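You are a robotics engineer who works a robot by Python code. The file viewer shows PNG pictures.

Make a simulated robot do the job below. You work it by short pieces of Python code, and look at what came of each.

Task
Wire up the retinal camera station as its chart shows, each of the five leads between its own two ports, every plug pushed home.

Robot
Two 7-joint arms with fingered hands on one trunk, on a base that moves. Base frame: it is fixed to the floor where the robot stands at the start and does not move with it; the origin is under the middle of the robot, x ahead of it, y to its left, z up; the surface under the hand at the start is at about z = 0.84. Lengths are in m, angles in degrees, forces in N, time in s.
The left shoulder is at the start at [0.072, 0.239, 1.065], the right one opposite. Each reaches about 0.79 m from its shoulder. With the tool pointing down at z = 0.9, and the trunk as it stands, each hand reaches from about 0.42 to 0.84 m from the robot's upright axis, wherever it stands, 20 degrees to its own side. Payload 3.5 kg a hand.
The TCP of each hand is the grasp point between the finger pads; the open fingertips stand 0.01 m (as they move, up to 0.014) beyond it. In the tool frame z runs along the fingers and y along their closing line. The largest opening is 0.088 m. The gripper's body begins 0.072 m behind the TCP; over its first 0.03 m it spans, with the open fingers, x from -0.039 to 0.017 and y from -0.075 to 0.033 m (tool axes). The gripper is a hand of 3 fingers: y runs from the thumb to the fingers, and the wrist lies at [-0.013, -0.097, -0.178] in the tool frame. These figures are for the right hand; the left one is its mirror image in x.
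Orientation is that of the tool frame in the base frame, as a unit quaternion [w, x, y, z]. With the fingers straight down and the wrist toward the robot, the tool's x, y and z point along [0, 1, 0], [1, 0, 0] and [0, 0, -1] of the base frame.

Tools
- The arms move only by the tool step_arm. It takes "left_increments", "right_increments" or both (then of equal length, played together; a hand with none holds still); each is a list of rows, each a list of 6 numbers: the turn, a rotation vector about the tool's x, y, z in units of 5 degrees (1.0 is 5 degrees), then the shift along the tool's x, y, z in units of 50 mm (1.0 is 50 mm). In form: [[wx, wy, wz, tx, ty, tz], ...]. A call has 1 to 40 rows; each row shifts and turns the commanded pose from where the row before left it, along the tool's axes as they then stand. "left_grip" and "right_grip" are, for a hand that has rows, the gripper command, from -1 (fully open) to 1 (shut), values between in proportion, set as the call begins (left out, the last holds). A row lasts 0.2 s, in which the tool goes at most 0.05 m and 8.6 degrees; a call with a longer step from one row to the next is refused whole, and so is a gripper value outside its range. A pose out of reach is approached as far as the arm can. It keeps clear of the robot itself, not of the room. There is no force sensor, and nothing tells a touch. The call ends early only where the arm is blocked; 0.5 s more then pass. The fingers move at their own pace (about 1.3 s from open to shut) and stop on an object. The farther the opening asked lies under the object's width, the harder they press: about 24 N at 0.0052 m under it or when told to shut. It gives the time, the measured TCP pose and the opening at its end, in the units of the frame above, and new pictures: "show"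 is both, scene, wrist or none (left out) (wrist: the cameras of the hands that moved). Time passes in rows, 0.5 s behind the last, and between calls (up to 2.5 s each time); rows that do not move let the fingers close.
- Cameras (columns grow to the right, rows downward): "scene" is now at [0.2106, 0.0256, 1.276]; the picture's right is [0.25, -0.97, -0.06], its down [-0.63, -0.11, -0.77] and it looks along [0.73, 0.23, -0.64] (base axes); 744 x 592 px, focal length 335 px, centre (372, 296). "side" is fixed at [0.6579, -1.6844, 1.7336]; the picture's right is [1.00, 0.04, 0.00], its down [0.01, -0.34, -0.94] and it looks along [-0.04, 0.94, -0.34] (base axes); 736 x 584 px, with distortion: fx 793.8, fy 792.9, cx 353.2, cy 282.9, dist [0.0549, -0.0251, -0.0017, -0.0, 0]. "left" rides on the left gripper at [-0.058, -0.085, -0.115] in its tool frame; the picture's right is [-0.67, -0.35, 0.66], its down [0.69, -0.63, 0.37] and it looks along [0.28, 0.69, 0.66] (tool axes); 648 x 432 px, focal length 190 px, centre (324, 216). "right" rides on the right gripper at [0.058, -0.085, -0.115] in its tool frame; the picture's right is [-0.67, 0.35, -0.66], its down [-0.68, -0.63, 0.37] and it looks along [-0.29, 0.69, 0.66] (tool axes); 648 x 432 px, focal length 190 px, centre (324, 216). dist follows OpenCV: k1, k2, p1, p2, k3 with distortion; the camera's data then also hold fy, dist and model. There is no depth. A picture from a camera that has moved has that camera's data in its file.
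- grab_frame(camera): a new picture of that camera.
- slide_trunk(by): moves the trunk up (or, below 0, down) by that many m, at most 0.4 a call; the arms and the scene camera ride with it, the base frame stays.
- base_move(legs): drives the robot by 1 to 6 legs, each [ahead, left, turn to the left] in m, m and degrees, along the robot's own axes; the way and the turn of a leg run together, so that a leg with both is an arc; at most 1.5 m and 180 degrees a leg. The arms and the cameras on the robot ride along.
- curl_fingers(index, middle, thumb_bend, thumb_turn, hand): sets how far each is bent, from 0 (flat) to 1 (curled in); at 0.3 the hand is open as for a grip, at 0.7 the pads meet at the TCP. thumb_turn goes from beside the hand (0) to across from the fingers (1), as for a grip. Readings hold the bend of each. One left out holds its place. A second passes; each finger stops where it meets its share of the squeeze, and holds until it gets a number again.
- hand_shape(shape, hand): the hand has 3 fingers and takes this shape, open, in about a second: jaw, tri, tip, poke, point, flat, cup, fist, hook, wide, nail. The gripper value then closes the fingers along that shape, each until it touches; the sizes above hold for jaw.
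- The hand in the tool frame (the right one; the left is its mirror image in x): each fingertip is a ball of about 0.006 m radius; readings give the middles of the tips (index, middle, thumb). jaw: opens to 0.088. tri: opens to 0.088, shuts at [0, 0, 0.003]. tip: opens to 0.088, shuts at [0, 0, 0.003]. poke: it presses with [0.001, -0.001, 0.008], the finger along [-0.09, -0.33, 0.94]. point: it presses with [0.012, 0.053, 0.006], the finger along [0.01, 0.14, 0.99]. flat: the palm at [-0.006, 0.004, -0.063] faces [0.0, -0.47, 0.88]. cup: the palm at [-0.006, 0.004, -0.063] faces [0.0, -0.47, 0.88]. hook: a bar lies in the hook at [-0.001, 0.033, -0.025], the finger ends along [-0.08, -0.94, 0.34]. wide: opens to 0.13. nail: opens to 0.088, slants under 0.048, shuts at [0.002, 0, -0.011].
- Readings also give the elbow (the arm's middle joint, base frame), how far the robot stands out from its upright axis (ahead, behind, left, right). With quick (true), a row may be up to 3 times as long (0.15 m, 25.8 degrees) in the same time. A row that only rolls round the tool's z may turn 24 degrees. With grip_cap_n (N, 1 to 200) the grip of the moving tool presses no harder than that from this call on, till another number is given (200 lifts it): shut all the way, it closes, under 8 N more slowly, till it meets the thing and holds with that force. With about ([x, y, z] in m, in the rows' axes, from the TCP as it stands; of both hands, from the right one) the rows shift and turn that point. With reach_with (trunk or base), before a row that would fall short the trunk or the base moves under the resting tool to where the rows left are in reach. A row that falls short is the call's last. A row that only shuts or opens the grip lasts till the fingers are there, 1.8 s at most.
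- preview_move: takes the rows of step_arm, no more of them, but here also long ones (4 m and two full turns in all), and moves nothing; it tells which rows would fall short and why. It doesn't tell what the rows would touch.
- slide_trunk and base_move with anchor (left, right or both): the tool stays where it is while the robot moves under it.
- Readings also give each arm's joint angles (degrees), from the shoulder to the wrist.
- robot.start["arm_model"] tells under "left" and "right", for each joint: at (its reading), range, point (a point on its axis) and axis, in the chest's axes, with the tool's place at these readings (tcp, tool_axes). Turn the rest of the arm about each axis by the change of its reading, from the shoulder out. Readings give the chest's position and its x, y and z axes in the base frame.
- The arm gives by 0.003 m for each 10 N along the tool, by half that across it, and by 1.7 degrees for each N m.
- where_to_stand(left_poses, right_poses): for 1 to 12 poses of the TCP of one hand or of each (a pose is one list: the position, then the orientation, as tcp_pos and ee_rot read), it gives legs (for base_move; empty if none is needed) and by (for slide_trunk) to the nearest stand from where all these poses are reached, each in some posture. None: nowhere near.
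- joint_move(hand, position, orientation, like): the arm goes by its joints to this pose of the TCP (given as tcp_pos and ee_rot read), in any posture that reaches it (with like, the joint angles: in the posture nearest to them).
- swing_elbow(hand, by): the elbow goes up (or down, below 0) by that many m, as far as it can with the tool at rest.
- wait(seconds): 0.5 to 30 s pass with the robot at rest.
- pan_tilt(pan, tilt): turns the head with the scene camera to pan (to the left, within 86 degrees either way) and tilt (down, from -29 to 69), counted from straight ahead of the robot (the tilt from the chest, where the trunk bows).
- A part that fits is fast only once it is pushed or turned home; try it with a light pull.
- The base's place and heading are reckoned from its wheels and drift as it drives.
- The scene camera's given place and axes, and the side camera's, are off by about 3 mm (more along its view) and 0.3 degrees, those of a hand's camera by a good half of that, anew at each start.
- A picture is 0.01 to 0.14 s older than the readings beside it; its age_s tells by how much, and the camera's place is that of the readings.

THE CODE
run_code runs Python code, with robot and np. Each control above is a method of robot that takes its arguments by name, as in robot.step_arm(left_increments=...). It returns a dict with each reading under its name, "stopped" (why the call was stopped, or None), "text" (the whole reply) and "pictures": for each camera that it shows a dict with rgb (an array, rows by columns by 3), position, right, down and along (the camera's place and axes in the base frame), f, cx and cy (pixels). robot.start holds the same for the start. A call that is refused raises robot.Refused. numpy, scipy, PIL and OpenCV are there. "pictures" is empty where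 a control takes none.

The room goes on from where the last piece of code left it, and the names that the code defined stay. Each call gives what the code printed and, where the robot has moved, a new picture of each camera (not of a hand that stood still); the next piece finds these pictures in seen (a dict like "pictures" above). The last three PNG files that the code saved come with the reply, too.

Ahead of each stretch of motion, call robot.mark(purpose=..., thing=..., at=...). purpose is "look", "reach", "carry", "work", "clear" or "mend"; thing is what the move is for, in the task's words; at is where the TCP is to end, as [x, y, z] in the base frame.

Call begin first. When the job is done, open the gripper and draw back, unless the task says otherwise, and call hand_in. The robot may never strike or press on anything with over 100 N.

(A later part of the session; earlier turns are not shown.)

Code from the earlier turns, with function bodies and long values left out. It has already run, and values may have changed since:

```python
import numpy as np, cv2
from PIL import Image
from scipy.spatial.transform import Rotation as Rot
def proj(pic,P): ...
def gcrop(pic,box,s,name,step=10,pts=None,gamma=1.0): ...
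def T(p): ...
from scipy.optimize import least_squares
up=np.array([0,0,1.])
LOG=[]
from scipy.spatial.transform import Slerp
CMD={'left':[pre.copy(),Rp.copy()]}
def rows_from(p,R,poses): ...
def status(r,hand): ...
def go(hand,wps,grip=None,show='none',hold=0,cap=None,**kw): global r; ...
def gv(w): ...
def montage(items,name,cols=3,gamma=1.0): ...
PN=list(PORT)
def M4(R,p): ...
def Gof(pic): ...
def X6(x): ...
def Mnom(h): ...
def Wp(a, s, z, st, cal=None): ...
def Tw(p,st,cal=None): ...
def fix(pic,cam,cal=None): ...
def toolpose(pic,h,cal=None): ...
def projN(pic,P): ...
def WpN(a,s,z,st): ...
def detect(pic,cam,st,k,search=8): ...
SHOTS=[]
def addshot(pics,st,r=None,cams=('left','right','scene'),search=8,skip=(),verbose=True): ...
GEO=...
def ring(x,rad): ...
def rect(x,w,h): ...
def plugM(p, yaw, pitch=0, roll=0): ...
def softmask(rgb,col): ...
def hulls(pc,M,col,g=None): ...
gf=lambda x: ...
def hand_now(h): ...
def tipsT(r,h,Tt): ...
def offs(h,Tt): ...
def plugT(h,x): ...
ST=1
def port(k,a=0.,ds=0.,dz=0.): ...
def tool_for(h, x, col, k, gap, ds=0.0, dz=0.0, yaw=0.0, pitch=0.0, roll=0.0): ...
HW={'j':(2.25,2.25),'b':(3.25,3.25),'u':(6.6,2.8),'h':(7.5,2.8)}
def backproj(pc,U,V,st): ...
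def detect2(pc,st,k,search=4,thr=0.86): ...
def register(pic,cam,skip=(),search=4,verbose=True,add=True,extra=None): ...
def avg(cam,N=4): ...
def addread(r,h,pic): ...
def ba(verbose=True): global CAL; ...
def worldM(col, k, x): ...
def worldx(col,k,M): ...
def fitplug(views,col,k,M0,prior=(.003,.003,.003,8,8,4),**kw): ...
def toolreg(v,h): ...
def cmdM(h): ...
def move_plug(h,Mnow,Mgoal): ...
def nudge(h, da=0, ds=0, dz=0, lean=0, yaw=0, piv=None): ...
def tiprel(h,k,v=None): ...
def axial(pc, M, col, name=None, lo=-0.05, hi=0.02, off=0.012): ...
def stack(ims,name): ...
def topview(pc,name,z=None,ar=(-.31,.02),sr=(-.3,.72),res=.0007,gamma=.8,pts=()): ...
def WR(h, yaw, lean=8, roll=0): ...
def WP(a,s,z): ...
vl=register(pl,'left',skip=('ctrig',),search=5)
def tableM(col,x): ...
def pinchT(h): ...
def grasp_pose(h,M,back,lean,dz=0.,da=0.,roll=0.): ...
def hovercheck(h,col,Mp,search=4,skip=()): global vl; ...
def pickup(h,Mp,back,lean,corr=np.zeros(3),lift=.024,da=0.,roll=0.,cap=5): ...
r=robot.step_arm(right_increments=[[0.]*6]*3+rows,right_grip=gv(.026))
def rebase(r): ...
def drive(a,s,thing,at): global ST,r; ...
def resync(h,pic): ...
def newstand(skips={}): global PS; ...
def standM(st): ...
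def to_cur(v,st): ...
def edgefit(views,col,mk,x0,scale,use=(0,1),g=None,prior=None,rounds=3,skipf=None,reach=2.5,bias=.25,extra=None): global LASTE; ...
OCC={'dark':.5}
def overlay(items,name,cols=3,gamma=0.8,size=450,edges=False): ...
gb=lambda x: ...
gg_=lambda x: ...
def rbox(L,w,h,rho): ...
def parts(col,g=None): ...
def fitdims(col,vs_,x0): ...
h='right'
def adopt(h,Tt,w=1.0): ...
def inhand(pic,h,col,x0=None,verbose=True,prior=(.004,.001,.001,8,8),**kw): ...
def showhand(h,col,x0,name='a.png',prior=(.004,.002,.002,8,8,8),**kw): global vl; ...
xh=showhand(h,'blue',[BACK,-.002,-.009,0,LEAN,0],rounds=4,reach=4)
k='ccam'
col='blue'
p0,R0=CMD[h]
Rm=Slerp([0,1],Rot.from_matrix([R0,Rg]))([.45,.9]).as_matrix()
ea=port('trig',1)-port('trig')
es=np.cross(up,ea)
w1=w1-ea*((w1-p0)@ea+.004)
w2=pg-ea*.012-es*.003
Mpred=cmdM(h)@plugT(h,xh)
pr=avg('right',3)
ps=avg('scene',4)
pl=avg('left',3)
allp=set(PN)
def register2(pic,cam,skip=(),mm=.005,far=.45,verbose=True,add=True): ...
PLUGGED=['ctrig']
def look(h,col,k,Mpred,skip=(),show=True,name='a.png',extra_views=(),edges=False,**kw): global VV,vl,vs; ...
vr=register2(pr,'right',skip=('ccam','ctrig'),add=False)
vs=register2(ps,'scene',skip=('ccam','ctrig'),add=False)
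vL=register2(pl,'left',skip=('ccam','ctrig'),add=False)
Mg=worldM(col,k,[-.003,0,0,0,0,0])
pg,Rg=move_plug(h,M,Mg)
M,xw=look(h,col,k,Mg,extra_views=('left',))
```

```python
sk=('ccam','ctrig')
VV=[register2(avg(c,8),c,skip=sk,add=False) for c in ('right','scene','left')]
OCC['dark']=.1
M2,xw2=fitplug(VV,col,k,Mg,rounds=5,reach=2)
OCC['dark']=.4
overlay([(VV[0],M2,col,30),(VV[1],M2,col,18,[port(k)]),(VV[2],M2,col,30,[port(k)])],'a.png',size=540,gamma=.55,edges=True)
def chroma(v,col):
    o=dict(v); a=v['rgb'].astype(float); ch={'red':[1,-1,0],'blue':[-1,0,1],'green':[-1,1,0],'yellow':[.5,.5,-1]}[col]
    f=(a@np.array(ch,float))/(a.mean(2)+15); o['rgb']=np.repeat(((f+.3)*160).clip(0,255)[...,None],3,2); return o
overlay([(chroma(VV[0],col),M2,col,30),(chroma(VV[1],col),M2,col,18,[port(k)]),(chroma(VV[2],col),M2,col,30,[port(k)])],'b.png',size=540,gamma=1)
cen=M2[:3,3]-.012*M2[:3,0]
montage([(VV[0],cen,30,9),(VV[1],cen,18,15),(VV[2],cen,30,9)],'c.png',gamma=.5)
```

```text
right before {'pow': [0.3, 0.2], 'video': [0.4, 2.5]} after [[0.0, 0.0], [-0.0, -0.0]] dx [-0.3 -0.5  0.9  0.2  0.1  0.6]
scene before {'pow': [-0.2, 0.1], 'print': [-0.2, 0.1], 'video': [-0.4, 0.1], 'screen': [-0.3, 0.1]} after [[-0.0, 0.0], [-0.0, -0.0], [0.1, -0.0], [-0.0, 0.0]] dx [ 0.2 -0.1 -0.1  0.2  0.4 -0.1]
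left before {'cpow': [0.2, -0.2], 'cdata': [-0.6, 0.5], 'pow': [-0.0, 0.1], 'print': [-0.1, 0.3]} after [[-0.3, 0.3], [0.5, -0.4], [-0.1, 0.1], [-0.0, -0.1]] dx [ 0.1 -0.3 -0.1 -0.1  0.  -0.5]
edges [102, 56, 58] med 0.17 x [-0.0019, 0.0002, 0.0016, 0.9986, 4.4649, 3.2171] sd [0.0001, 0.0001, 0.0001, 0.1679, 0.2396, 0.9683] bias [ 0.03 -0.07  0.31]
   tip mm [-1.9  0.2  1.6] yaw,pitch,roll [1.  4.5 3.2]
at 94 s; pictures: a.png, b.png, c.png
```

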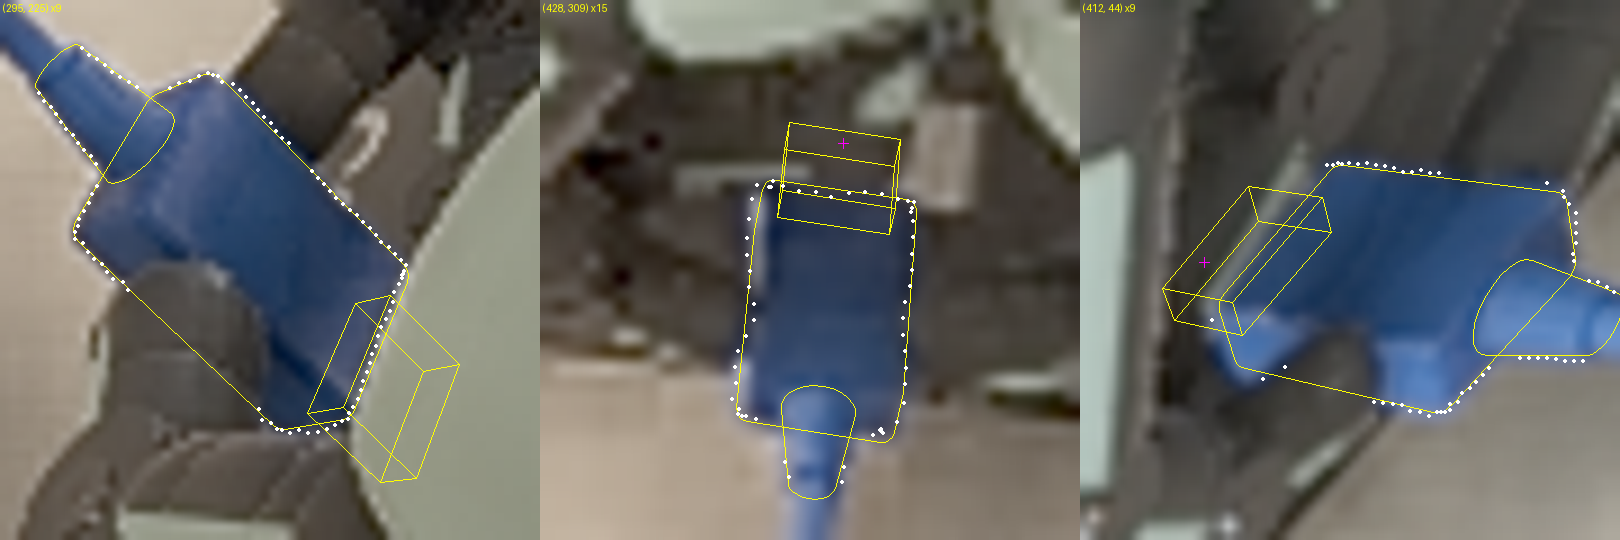

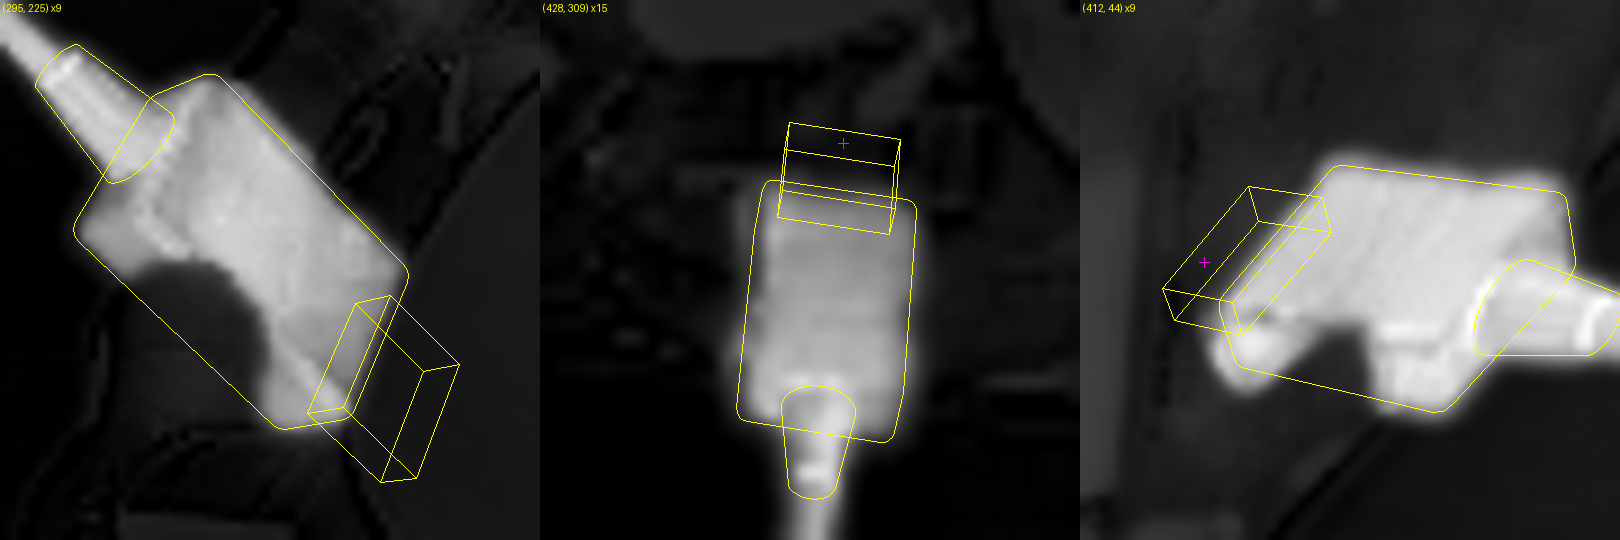

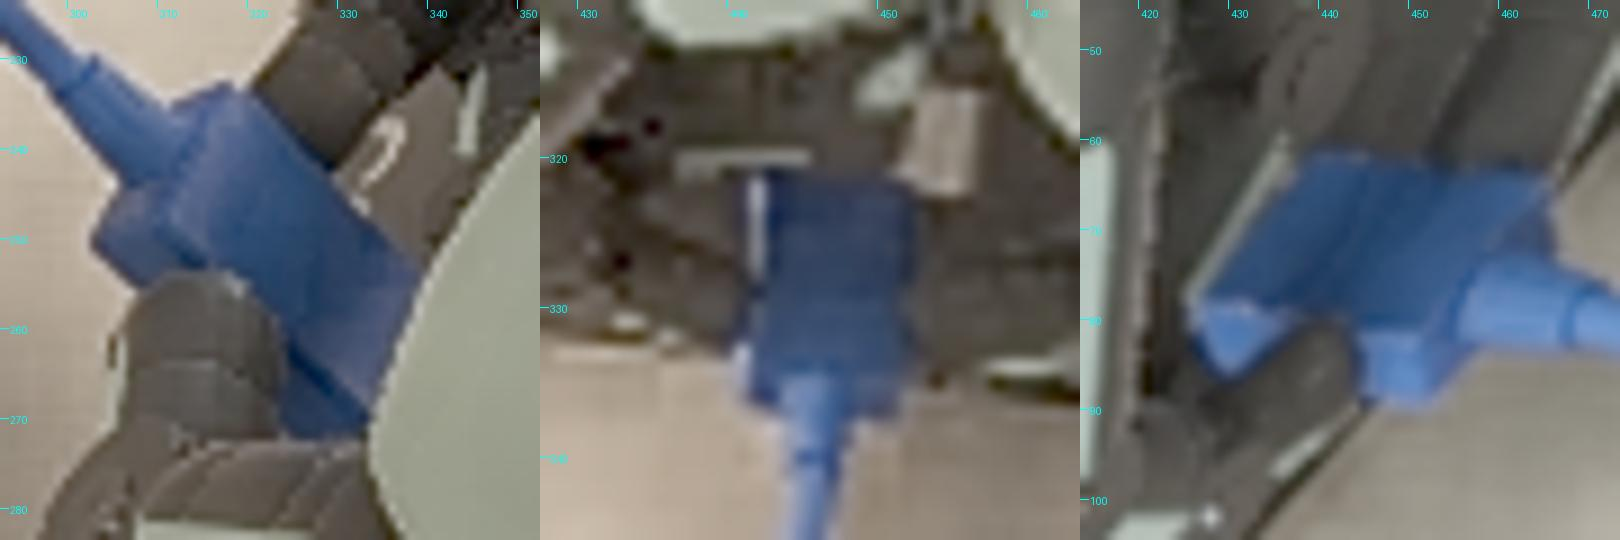

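```python
gcrop(vL,(432,58,496,102),12,'_1.png',gamma=.5,step=5); gcrop(VV[2],(416,54,480,98),12,'_2.png',gamma=.5,step=5)
gcrop(vr,(284,220,348,284),12,'_3.png',gamma=.5,step=5); gcrop(VV[0],(284,220,348,284),12,'_4.png',gamma=.5,step=5)
I=[Image.open(f'_{i}.png') for i in (1,2,3,4)]
o=Image.new('RGB',(1536,528)); o.paste(I[0],(0,0)); o.paste(I[1],(768,0)); o.save('a.png')
o=Image.new('RGB',(1536,768)); o.paste(I[2],(0,0)); o.paste(I[3],(768,0)); o.save('b.png')
import os
for i in (1,2,3,4): os.remove(f'_{i}.png')
```

```text
at 94 s; pictures: a.png, b.png
```

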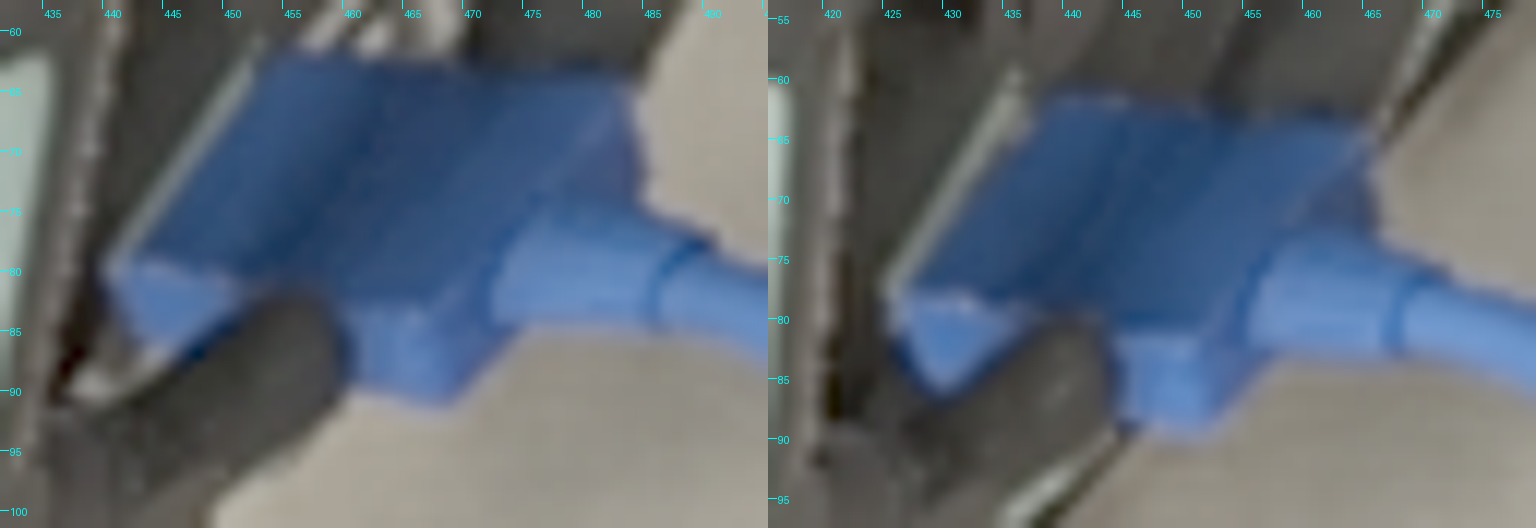

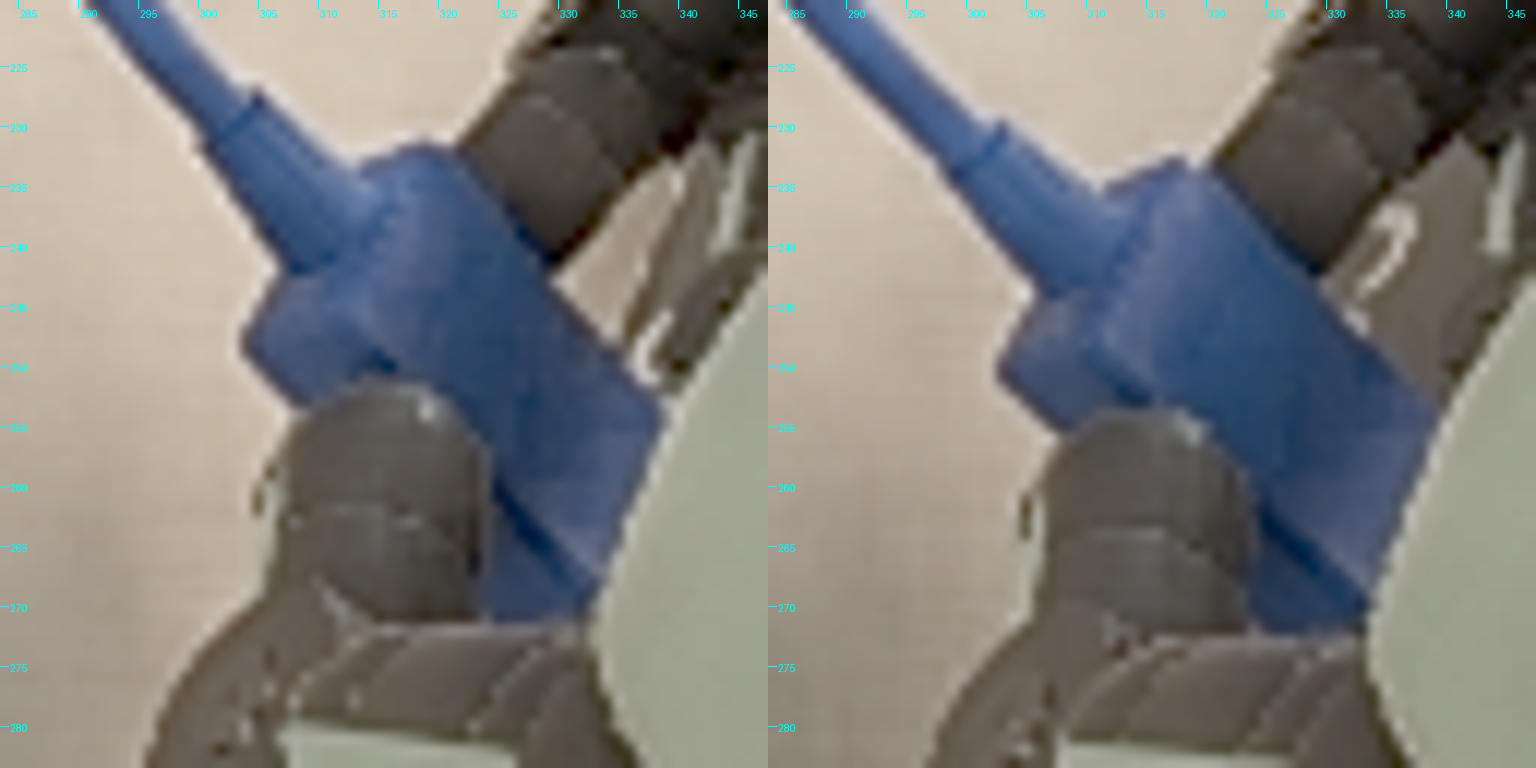

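```python
def register(pic,cam,skip=(),search=4,verbose=True,add=True,extra=None):
    pc=fix(pic,cam); d={}
    for k in PN:
        if k in skip: continue
        o=detect2(pc,ST,k,search)
        if o is not None: d[k]=o[0]
    if extra: d.update(extra)
    C=Gof(pc); P=np.array([port(k) for k in d]).reshape(-1,3); uv=np.array(list(d.values())).reshape(-1,2)
    sg=np.array([.001]*3+[.002]*3)
    def mkp(x): C2=C@X6(x); o=dict(pc); o.update(position=C2[:3,3],right=C2[:3,0],down=C2[:3,1],along=C2[:3,2]); return o
    sp=np.sqrt(.15**2+(pc['f']*.0002/np.linalg.norm(P-pc['position'],axis=1))**2)[:,None]
    s=least_squares(lambda x:np.r_[((projN(mkp(x),P)[0]-uv)/sp).ravel(),x/sg],np.zeros(6),x_scale=sg,loss='soft_l1',f_scale=2)
    o=mkp(s.x); o['L']=np.linalg.cholesky(s.jac.T@s.jac).T
    if verbose: print(cam,'before',{k:np.round(v-proj(pc,port(k)),1).tolist() for k,v in d.items()},'after',np.round(projN(o,P)[0]-uv,1).tolist(),'dx',np.round(s.x*1e3,1))
    if add and d: SHOTS.append(({a:b for a,b in pic.items() if a!='rgb'},cam,ST,d))
    return o
def shifted(v,dx):
    C2=Gof(v)@X6(dx); o=dict(v); o.update(position=C2[:3,3],right=C2[:3,0],down=C2[:3,1],along=C2[:3,2]); return o
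def fitplug(views,col,k,M0,prior=(.003,.003,.003,8,8,4),**kw):
    global VF
    x0=worldx(col,k,M0); m=5 if GEO[col]['k']=='r' else 6; nv=len(views)
    Li=[np.linalg.inv(v['L']) for v in views]; Cs=[Gof(v) for v in views]; Ci=[np.linalg.inv(C) for C in Cs]
    def mk(x,i): return Cs[i]@np.linalg.inv(X6(Li[i]@x[m+6*i:m+6*i+6]))@Ci[i]@worldM(col,k,x[:m])
    import io,contextlib
    f=io.StringIO()
    with contextlib.redirect_stdout(f):
        x=edgefit(views,col,mk,np.r_[x0[:m],np.zeros(6*nv)],([.001]*3+[1,1,1])[:m]+[1]*(6*nv),prior=list(prior[:m])+[1]*(6*nv),**kw)
    s_=f.getvalue(); sd=eval(s_.split(' sd ')[1].split(' bias')[0])[:m]
    VF=[shifted(v,Li[i]@x[m+6*i:m+6*i+6]) for i,v in enumerate(views)]
    print('  ',s_.split(' x ')[0],'bias',s_.split('bias')[1].strip(),'cam chi',[round(float(np.linalg.norm(x[m+6*i:m+6*i+6])),1) for i in range(nv)])
    print('   tip mm',np.round(x[:3]*1e3,1),'yaw,pitch,roll',np.round(x[3:m],1),'sd',np.round(np.array(sd[:3])*1e3,1),np.round(sd[3:],1)); return worldM(col,k,x[:m]),x[:m]
P3={c:avg(c,8) for c in ('right','scene','left')}
VV=[register2(P3[c],c,skip=sk,add=False) for c in ('right','scene','left')]
import time; t0=time.time()
OCC['dark']=.1
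M2,xw2=fitplug(VV,col,k,Mg,rounds=4,reach=2)
overlay([(VF[0],M2,col,30),(VF[1],M2,col,18,[port(k)]),(VF[2],M2,col,30,[port(k)])],'a.png',size=540,gamma=.55,edges=True)
print(time.time()-t0)
M3,xw3=fitplug(VV[1:],col,k,Mg,rounds=4,reach=2)
overlay([(VV[0],M3,col,30),(VF[0],M3,col,18,[port(k)]),(VF[1],M3,col,30,[port(k)])],'b.png',size=540,gamma=.55)
OCC['dark']=.4
```

```text
right before {'pow': [0.3, 0.2], 'video': [0.4, 2.5]} after [[0.0, 0.0], [-0.0, -0.1]] dx [-0.3 -0.5  0.9  0.1  0.1  0.5]
scene before {'pow': [-0.2, 0.1], 'print': [-0.2, 0.1], 'video': [-0.4, 0.1], 'screen': [-0.3, 0.1]} after [[-0.0, 0.0], [-0.0, -0.0], [0.1, -0.0], [-0.0, 0.0]] dx [ 0.2 -0.1 -0.2  0.1  0.3 -0.1]
left before {'cpow': [0.2, -0.2], 'cdata': [-0.6, 0.5], 'pow': [-0.0, 0.1], 'print': [-0.1, 0.3]} after [[-0.3, 0.3], [0.5, -0.4], [-0.1, 0.1], [-0.0, -0.1]] dx [ 0.2 -0.3 -0.1 -0.4 -0.2 -0.5]
   edges [100, 56, 59] med 0.16 bias [ 0.08 -0.09  0.31] cam chi [0.5, 0.2, 0.5]
   tip mm [-1.8  0.2  1.4] yaw,pitch,roll [1.  4.2 2.8] sd [0.3 0.2 0.3] [0.2 0.3 0.9]
6.506240367889404
   edges [57, 59] med 0.16 bias [-0.09  0.26] cam chi [0.1, 0.2]
   tip mm [-1.9  0.3  1.8] yaw,pitch,roll [1.  4.6 2.6] sd [0.6 0.3 0.7] [0.5 0.8 1.3]
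at 94 s; pictures: a.png, b.png
```

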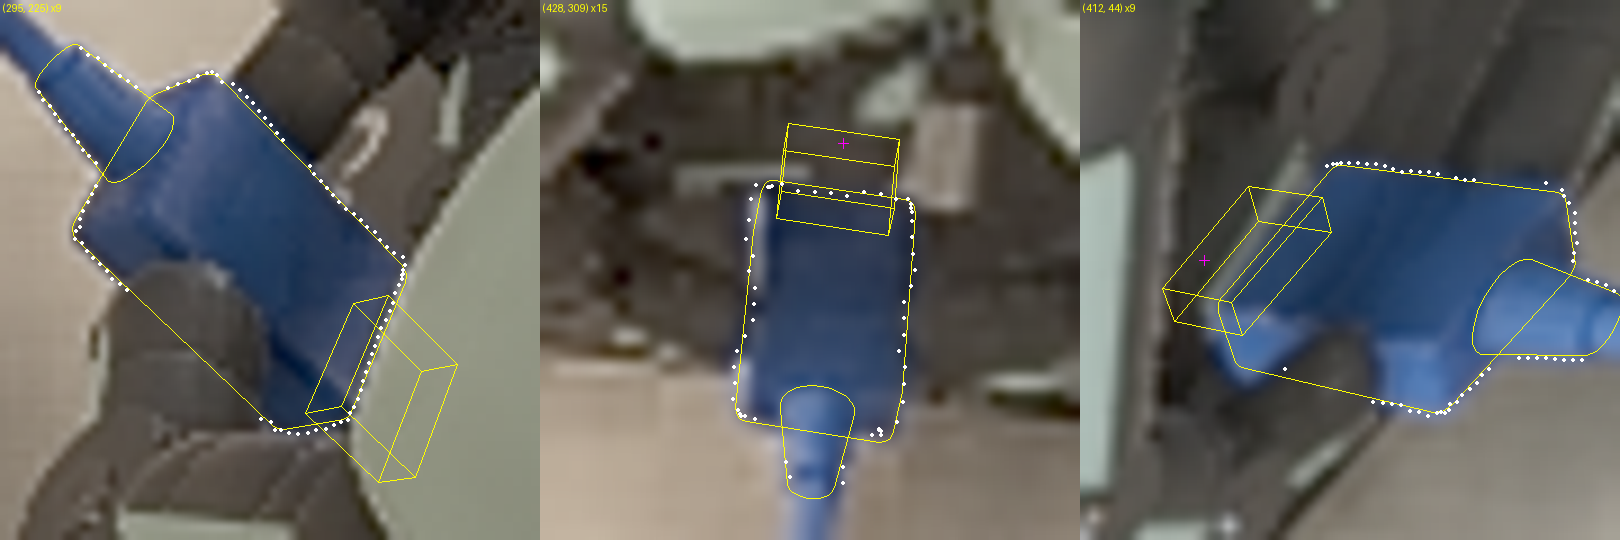

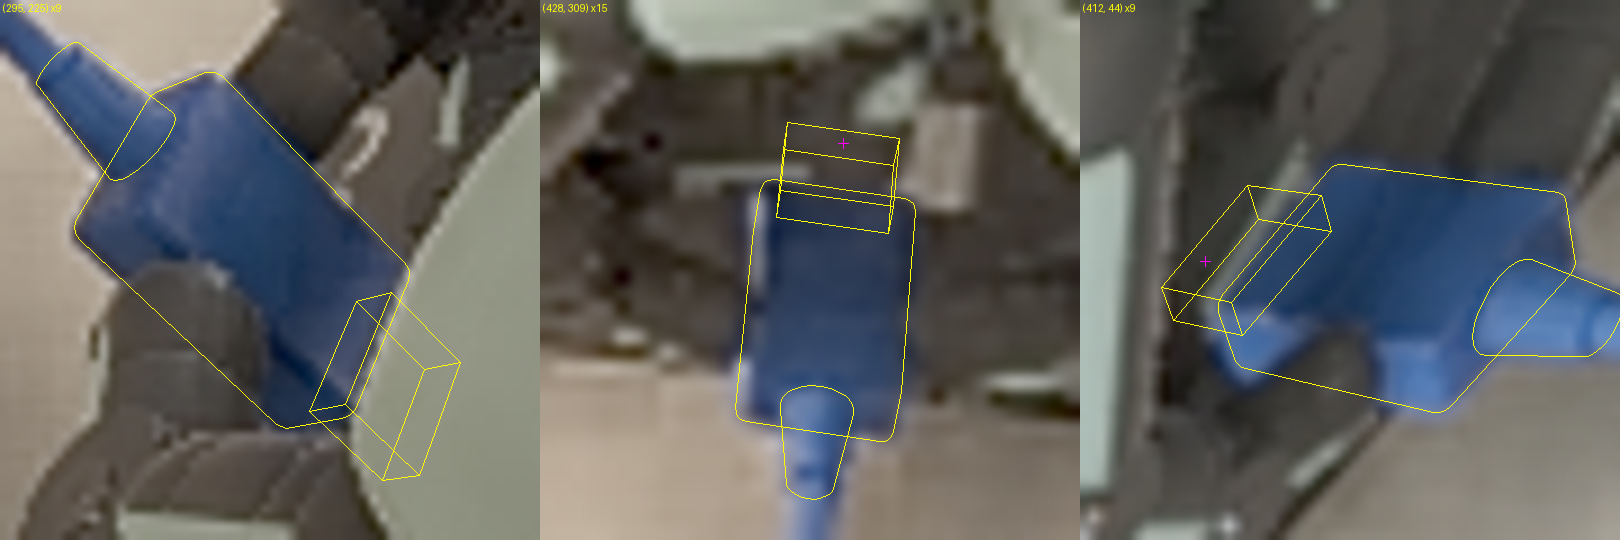

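```python
print(HW)
def mk_skip(masks):
    # masks: {view index: [polygon,...]} edges inside (or within 1.5 px of) them are left out
    P={i:[np.array(p,np.float32) for p in ps_] for i,ps_ in masks.items()}
    return lambda vi,p: any(cv2.pointPolygonTest(q,tuple(map(float,p)),True)>-1.5 for q in P.get(vi,()))
THR=[[(345,242),(339,252),(335,261),(332.5,271),(323,271),(323,260),(320,254),(313,252),(307,256),(304,264),(296,290),(360,300)]]
OCC['dark']=.1
Mi=worldM(col,k,[-.002,.0015,0,3,1,0])
M2,xw2=fitplug(VV,col,k,Mi,rounds=4,reach=2,skipf=mk_skip({0:THR}))
overlay([(VF[0],M2,col,30),(VF[1],M2,col,18,[port(k)]),(VF[2],M2,col,30,[port(k)])],'a.png',size=540,gamma=.55,edges=True)
overlay([(VV[0],Mi,col,30),(VV[1],Mi,col,18,[port(k)]),(VV[2],Mi,col,30,[port(k)])],'b.png',size=540,gamma=.55)
OCC['dark']=.4
```

```text
{'j': (2.25, 2.25), 'b': (3.25, 3.25), 'u': (6.6, 2.8), 'h': (7.5, 2.8)}
   edges [60, 56, 60] med 0.13 bias [ 0.09 -0.1   0.29] cam chi [0.1, 0.2, 0.3]
   tip mm [-1.7  0.3  1.6] yaw,pitch,roll [1.1 4.7 2.5] sd [0.3 0.2 0.3] [0.2 0.3 1.1]
at 94 s; pictures: a.png, b.png
```

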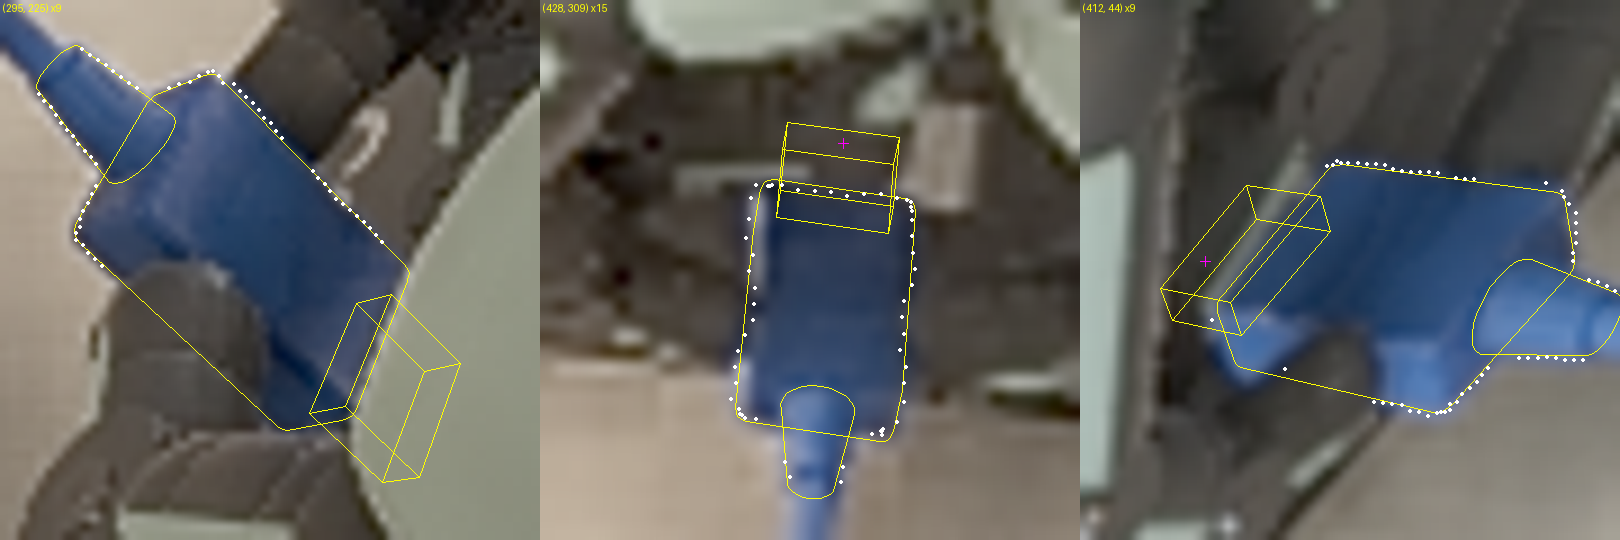

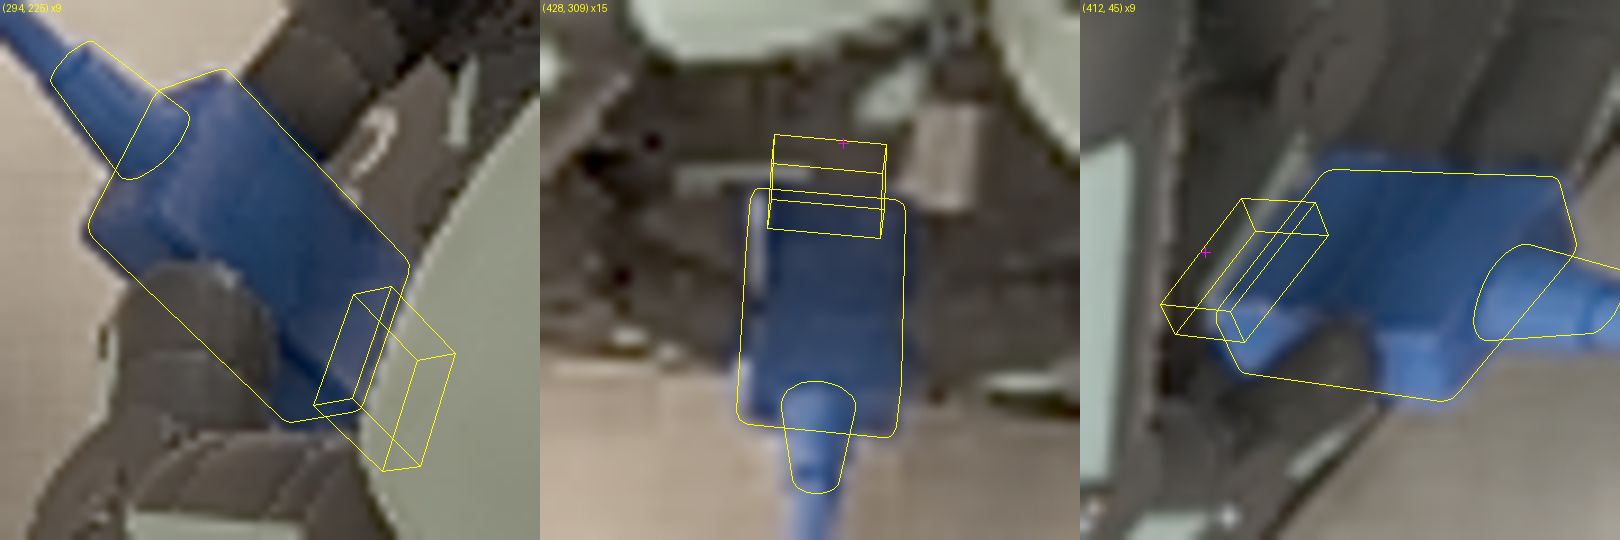

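```python
M=M2
wp=[move_plug(h,M,worldM(col,k,x)) for x in ([-.0015,0,0,0,2.5,1],[.002,0,0,0,2.5,1],[.005,0,.0009,0,2.5,1])]
robot.mark(purpose='work',thing='blue lead, plug into the computer CAMERA port',at=[float(x) for x in wp[-1][0]])
rows=rows_from(CMD[h][0],CMD[h][1],[wp[0],wp[0],wp[1],wp[2]])
def play(h,poses,grip=None,cap=None,hold=0):
    global r
    rows=rows_from(CMD[h][0],CMD[h][1],poses)+[[0.]*6]*hold; a={h+'_increments':rows}
    if grip is not None: a[h+'_grip']=float(grip)
    if cap is not None: a['grip_cap_n']=cap
    r=robot.step_arm(**a); CMD[h]=[np.array(poses[-1][0]),np.array(poses[-1][1])]; status(r,h); LOG.append(r)
    if r['stopped']: print(r['text'])
mid=lambda A,B_,f=.5:(A[0]+f*(B_[0]-A[0]),B_[1])
play(h,[wp[0],mid(wp[0],wp[1],.3),wp[1],wp[2]])
OCC['dark']=.1
def look(h,col,k,Mpred,skip=(),show=True,name='a.png',extra_views=(),edges=False,masks=None,N=5,**kw):
    global vl,vs,VV
    sk=(k,)+tuple(skip)+tuple(PLUGGED)
    pl=avg(h,N); ps=avg('scene',N); addread(r,h,pl)
    vl=register2(pl,h,skip=sk); vs=register2(ps,'scene',skip=sk,verbose=False)
    VV=[vl,vs]+[register2(avg(c,N),c,skip=sk) for c in extra_views]
    M,xw=fitplug(VV,col,k,Mpred,rounds=4,skipf=mk_skip(masks or {}),**kw); vl,vs=VF[:2]
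    Tt=toolreg(vl,h); Mh=np.linalg.inv(Tt)@M; print('   in hand: front',np.round(Mh[:3,3]*1e3,1),'axis',np.round(Mh[:3,0],3),'reg-cmd',np.round((T(Tt[:3,3])-T(CMD[h][0]))*1e3,1),'\n   tips',np.round(tiprel(h,k)*1e3,1).tolist())
    if show: overlay([(vl,M,col,32),(vs,M,col,18,[port(k)])]+[(v,M,col,30,[port(k)]) for v in VF[2:]],name,size=720 if not extra_views else 540,gamma=.55,edges=edges)
    return M,xw
M,xw=look(h,col,k,worldM(col,k,[.004,0,0,0,1,0]),extra_views=('left',),masks={0:THR},reach=3)
```

```text
right t 95.3 stop None tcp [-0.0257 -0.0105  0.8754] err mm [ 1.8 -1.2  2.5] rot err [ 0.09 -0.23 -0.24] w 0.0119 
   q [84.5, 25.2, -43.8, 65.2, 111.3, -90.3, -17.2] elbow [-0.236 -0.295  0.995] 
   tips [[0.0024, 0.0099, -0.0102], [-0.0065, -0.0026, -0.0481], [0.0017, -0.0157, -0.0109]] bend [0.73, 1.0, 0.5, 1.0]
right before {'pow': [1.5, 0.4], 'video': [3.8, 3.4]} after [[0.0, 0.0], [-0.1, -0.1]] dx [-2.1 -1.   1.   0.3  0.1  1.4]
left before {'cpow': [0.3, -0.4], 'pow': [0.1, -0.0], 'print': [0.1, 0.3]} after [[-0.0, 0.0], [0.0, 0.0], [-0.0, -0.0]] dx [-0.1 -0.1 -0.7 -0.5 -0.3 -0.7]
   edges [64, 57, 61] med 0.14 bias [ 0.15 -0.04  0.39] cam chi [0.3, 0.1, 0.6]
   tip mm [ 2.6 -0.2  0. ] yaw,pitch,roll [ 0.5 -0.9  0.5] sd [0.3 0.2 0.3] [0.2 0.3 0.9]
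   in hand: front [-14.7  -2.1  -7.4] axis [-0.996  0.002  0.085] reg-cmd [ 1.5 -1.1  0.4] 
   tips [[-24.7, 11.5, 1.6], [-18.4, -0.3, 40.2], [-23.9, -14.0, 2.7]]
at 95 s; pictures: scene, right, side, a.png
```

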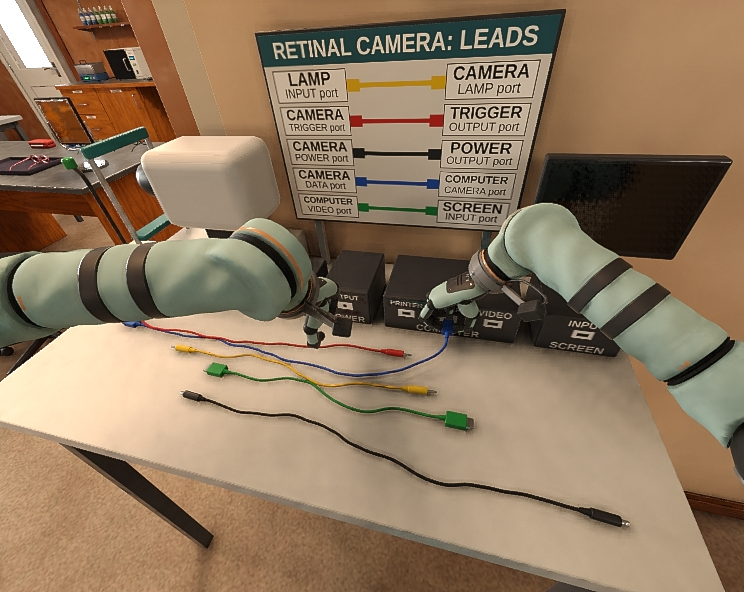

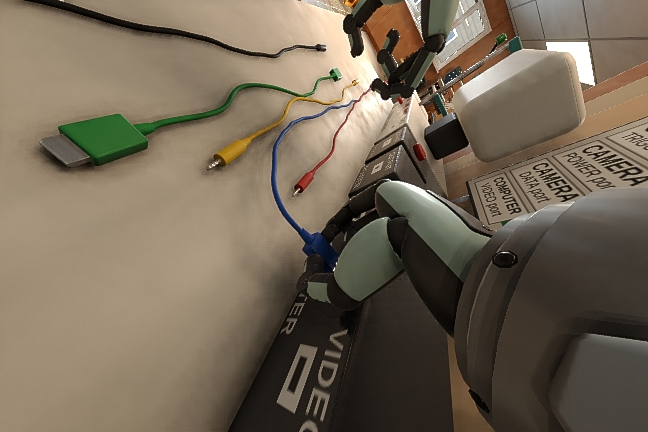

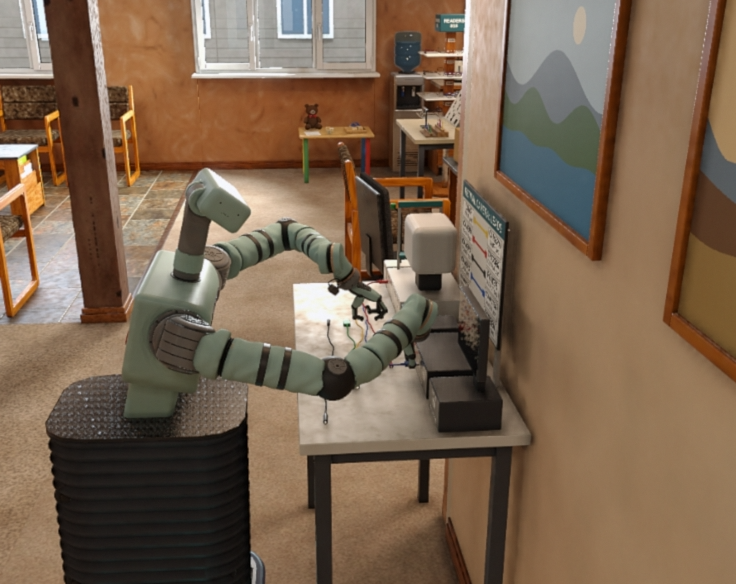

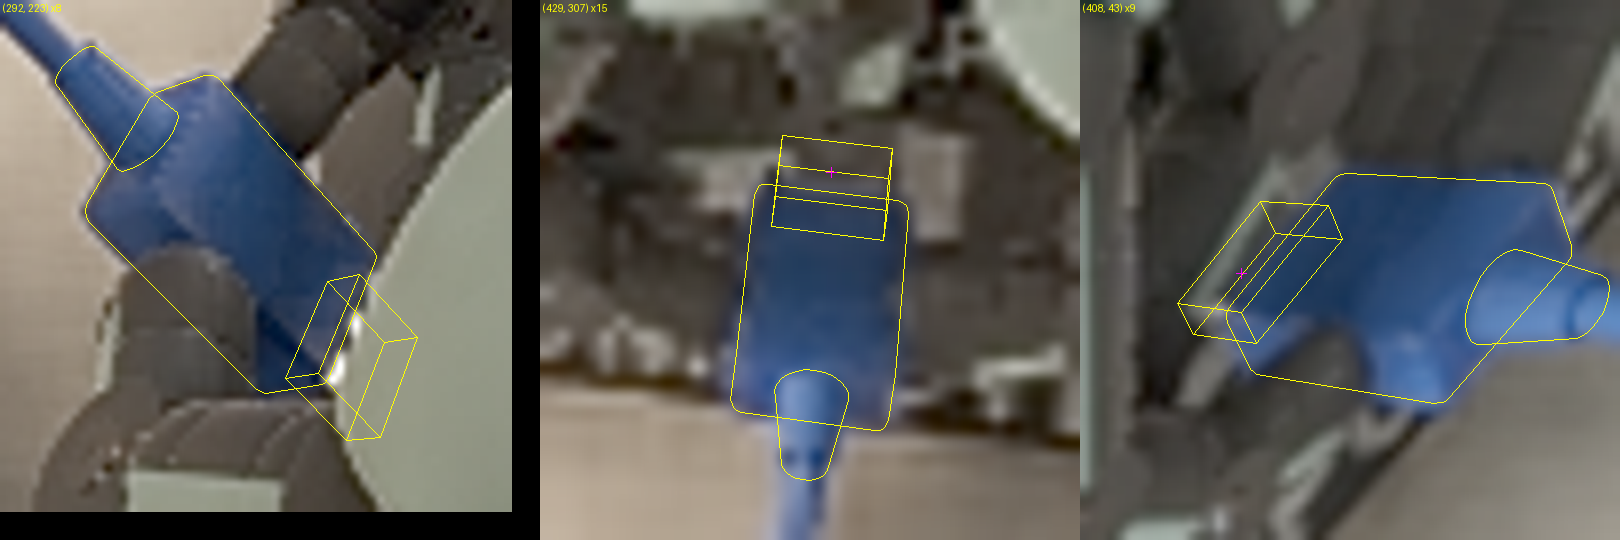

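```python
def pinchW(h):
    tp=np.array(r[h+'_fingertips']); return CMD[h][0]+CMD[h][1]@((tp[0]+tp[2])/2)
go(h,[nudge(h,lean=8,da=.0005,piv=pinchW(h))],N=2)
p,R=nudge(h,da=.0075,dz=-.0003)
play(h,[tuple(CMD[h])]*2+[mid(CMD[h],(p,R),f) for f in (.3,.6,.85,1)],grip=1,cap=12)
M,xw=look(h,col,k,worldM(col,k,[.008,0,0,0,0,0]),extra_views=('left',),masks={0:THR},reach=3.5)
```

```text
right t 96.1 stop None tcp [-0.0252 -0.0114  0.8747] err mm [ 0.3 -2.   1.3] rot err [ 0.13 -0.17 -0.24] w 0.0118 
   q [81.6, 27.5, -44.0, 73.8, 102.6, -84.8, -17.3] elbow [-0.238 -0.309  0.983] 
   tips [[0.0027, 0.011, -0.01], [-0.0065, -0.0026, -0.0481], [0.0021, -0.0151, -0.0116]] bend [0.73, 1.0, 0.5, 1.0]
right t 97.4 stop None tcp [-0.0192 -0.0103  0.8761] err mm [-1.2 -1.   3. ] rot err [-0.01 -0.07 -0.34] w 0.0119 
   q [82.3, 26.7, -43.7, 71.4, 103.1, -84.8, -19.0] elbow [-0.237 -0.308  0.984] 
   tips [[0.0024, 0.0114, -0.0102], [-0.007, -0.0027, -0.0492], [0.0034, -0.0136, -0.0105]] bend [0.73, 1.0, 0.5, 1.0]
right before {'pow': [1.8, 0.5], 'video': [4.5, 1.2]} after [[-0.0, -0.0], [-0.1, -0.0]] dx [-2.3 -0.6 -0.   0.5 -0.9  0.2]
left before {'cpow': [-0.4, 0.5], 'pow': [0.0, 0.8], 'print': [0.2, 1.2]} after [[0.1, 0.0], [-0.0, 0.0], [-0.1, -0.1]] dx [-0.2 -0.9 -0.1  0.9  0.8 -2.1]
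   edges [96, 59, 68] med 0.14 bias [0.24 0.09 0.49] cam chi [0.7, 0.4, 0.7]
   tip mm [ 5.3  0.4 -0.6] yaw,pitch,roll [ 0.  -1.2 -0.6] sd [0.3 0.2 0.3] [0.2 0.3 0.7]
   in hand: front [-11.1  -1.3  -5.7] axis [-0.974 -0.005  0.226] reg-cmd [-0.7 -1.1  0.2] 
   tips [[-18.9, 13.1, 1.0], [-17.7, -0.4, 41.3], [-19.8, -11.9, 1.5]]
at 97 s; pictures: scene, right, side, a.png
```

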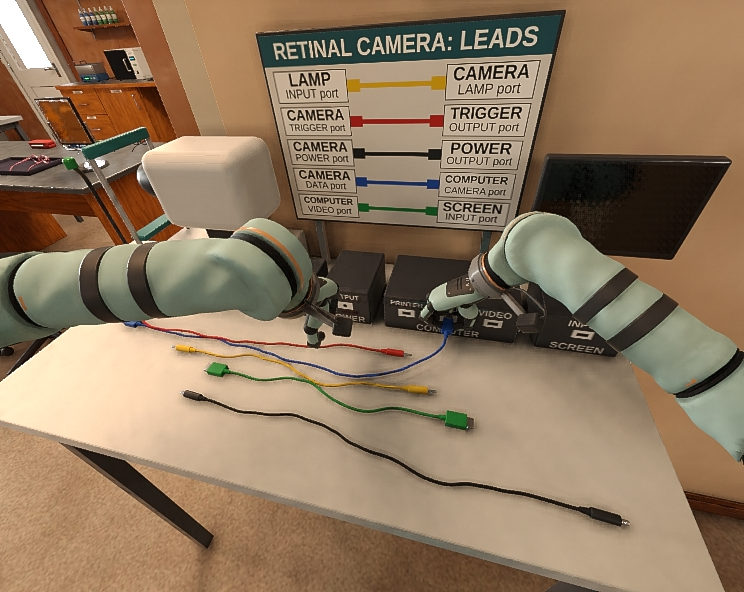

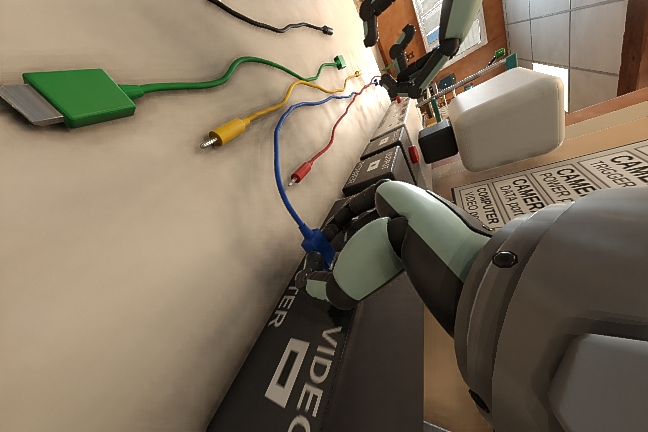

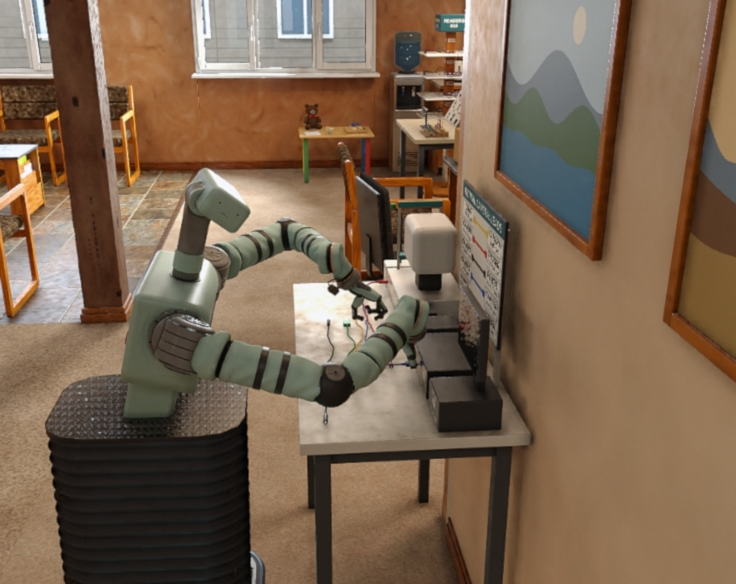

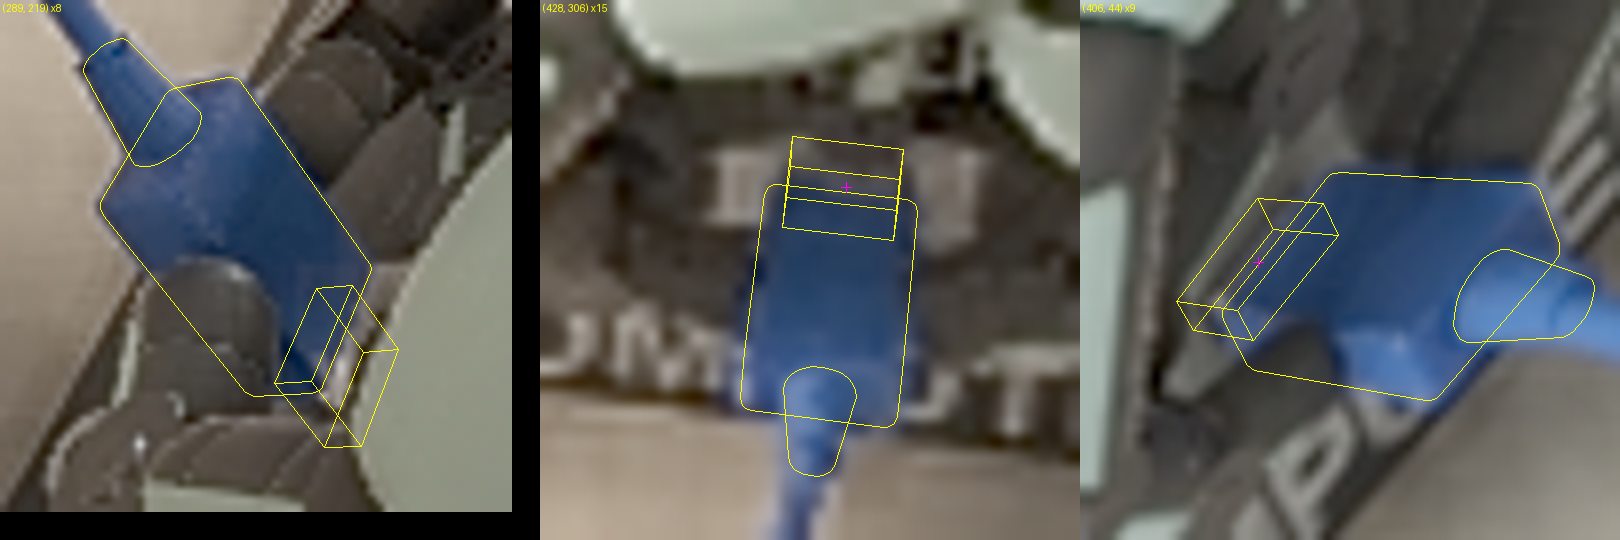

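```python
A=tuple(CMD[h]); Bk=nudge(h,da=-.0228,dz=-.001,ds=-.0003)
robot.mark(purpose='work',thing='blue lead, push the plug home in the computer CAMERA port',at=[float(x) for x in Bk[0]])
play(h,[mid(A,Bk,f) for f in (.08,.1,.12,.4,.8,1)],grip=gv(.022),cap=12)
go(h,None,grip=gv(.0045),hold=2)
M,xw=look(h,col,k,M,extra_views=('left',),reach=2.5)
```

```text
right t 98.9 stop None tcp [-0.0388 -0.0118  0.8726] err mm [ 2.1 -2.2  0.5] rot err [ 0.02 -0.18 -0.11] w 0.0213 
   q [80.3, 29.0, -44.5, 78.8, 101.9, -84.6, -14.2] elbow [-0.243 -0.321  0.98 ] 
   tips [[0.002, 0.0168, -0.0093], [-0.0069, -0.0034, -0.0411], [0.0018, -0.0177, -0.0105]] bend [0.71, 0.94, 0.5, 1.0]
right t 100.4 stop None tcp [-0.0387 -0.0115  0.8726] err mm [ 2.1 -1.9  0.5] rot err [ 0.02 -0.07 -0.11] w 0.0058 
   q [80.4, 29.0, -44.5, 78.7, 102.0, -84.7, -14.2] elbow [-0.243 -0.321  0.98 ] 
   tips [[0.0039, 0.0058, -0.0103], [-0.007, -0.0025, -0.043], [0.003, -0.0099, -0.0135]] bend [0.75, 0.96, 0.5, 1.0]
right before {'pow': [0.9, 0.2], 'video': [2.6, 1.5]} after [[0.0, 0.0], [-0.1, -0.0]] dx [-1.4 -0.4  0.5  0.2 -0.   1. ]
left before {'cpow': [0.3, 0.6], 'cdata': [-0.5, 1.4], 'pow': [0.5, 0.7], 'print': [0.9, 0.8]} after [[-0.2, 0.2], [0.6, -0.6], [-0.1, 0.1], [-0.1, -0.0]] dx [-0.5 -1.   0.8  0.5 -0.4 -0.9]
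   edges [16, 16, 14] med 0.11 bias [0.2  0.12 0.27] cam chi [0.4, 0.7, 0.9]
   tip mm [6.3 0.  0.7] yaw,pitch,roll [ 0.9  1.1 -2.9] sd [0.4 0.4 0.8] [0.6 1.1 2.2]
   in hand: front [-30.7  -1.5  -4.2] axis [-0.982  0.012  0.188] reg-cmd [ 3.6 -1.2 -0.5] 
   tips [[-38.8, 7.0, -0.7], [-34.9, -0.8, 33.6], [-38.6, -8.6, 2.8]]
at 100 s; pictures: scene, right, side, a.png
```

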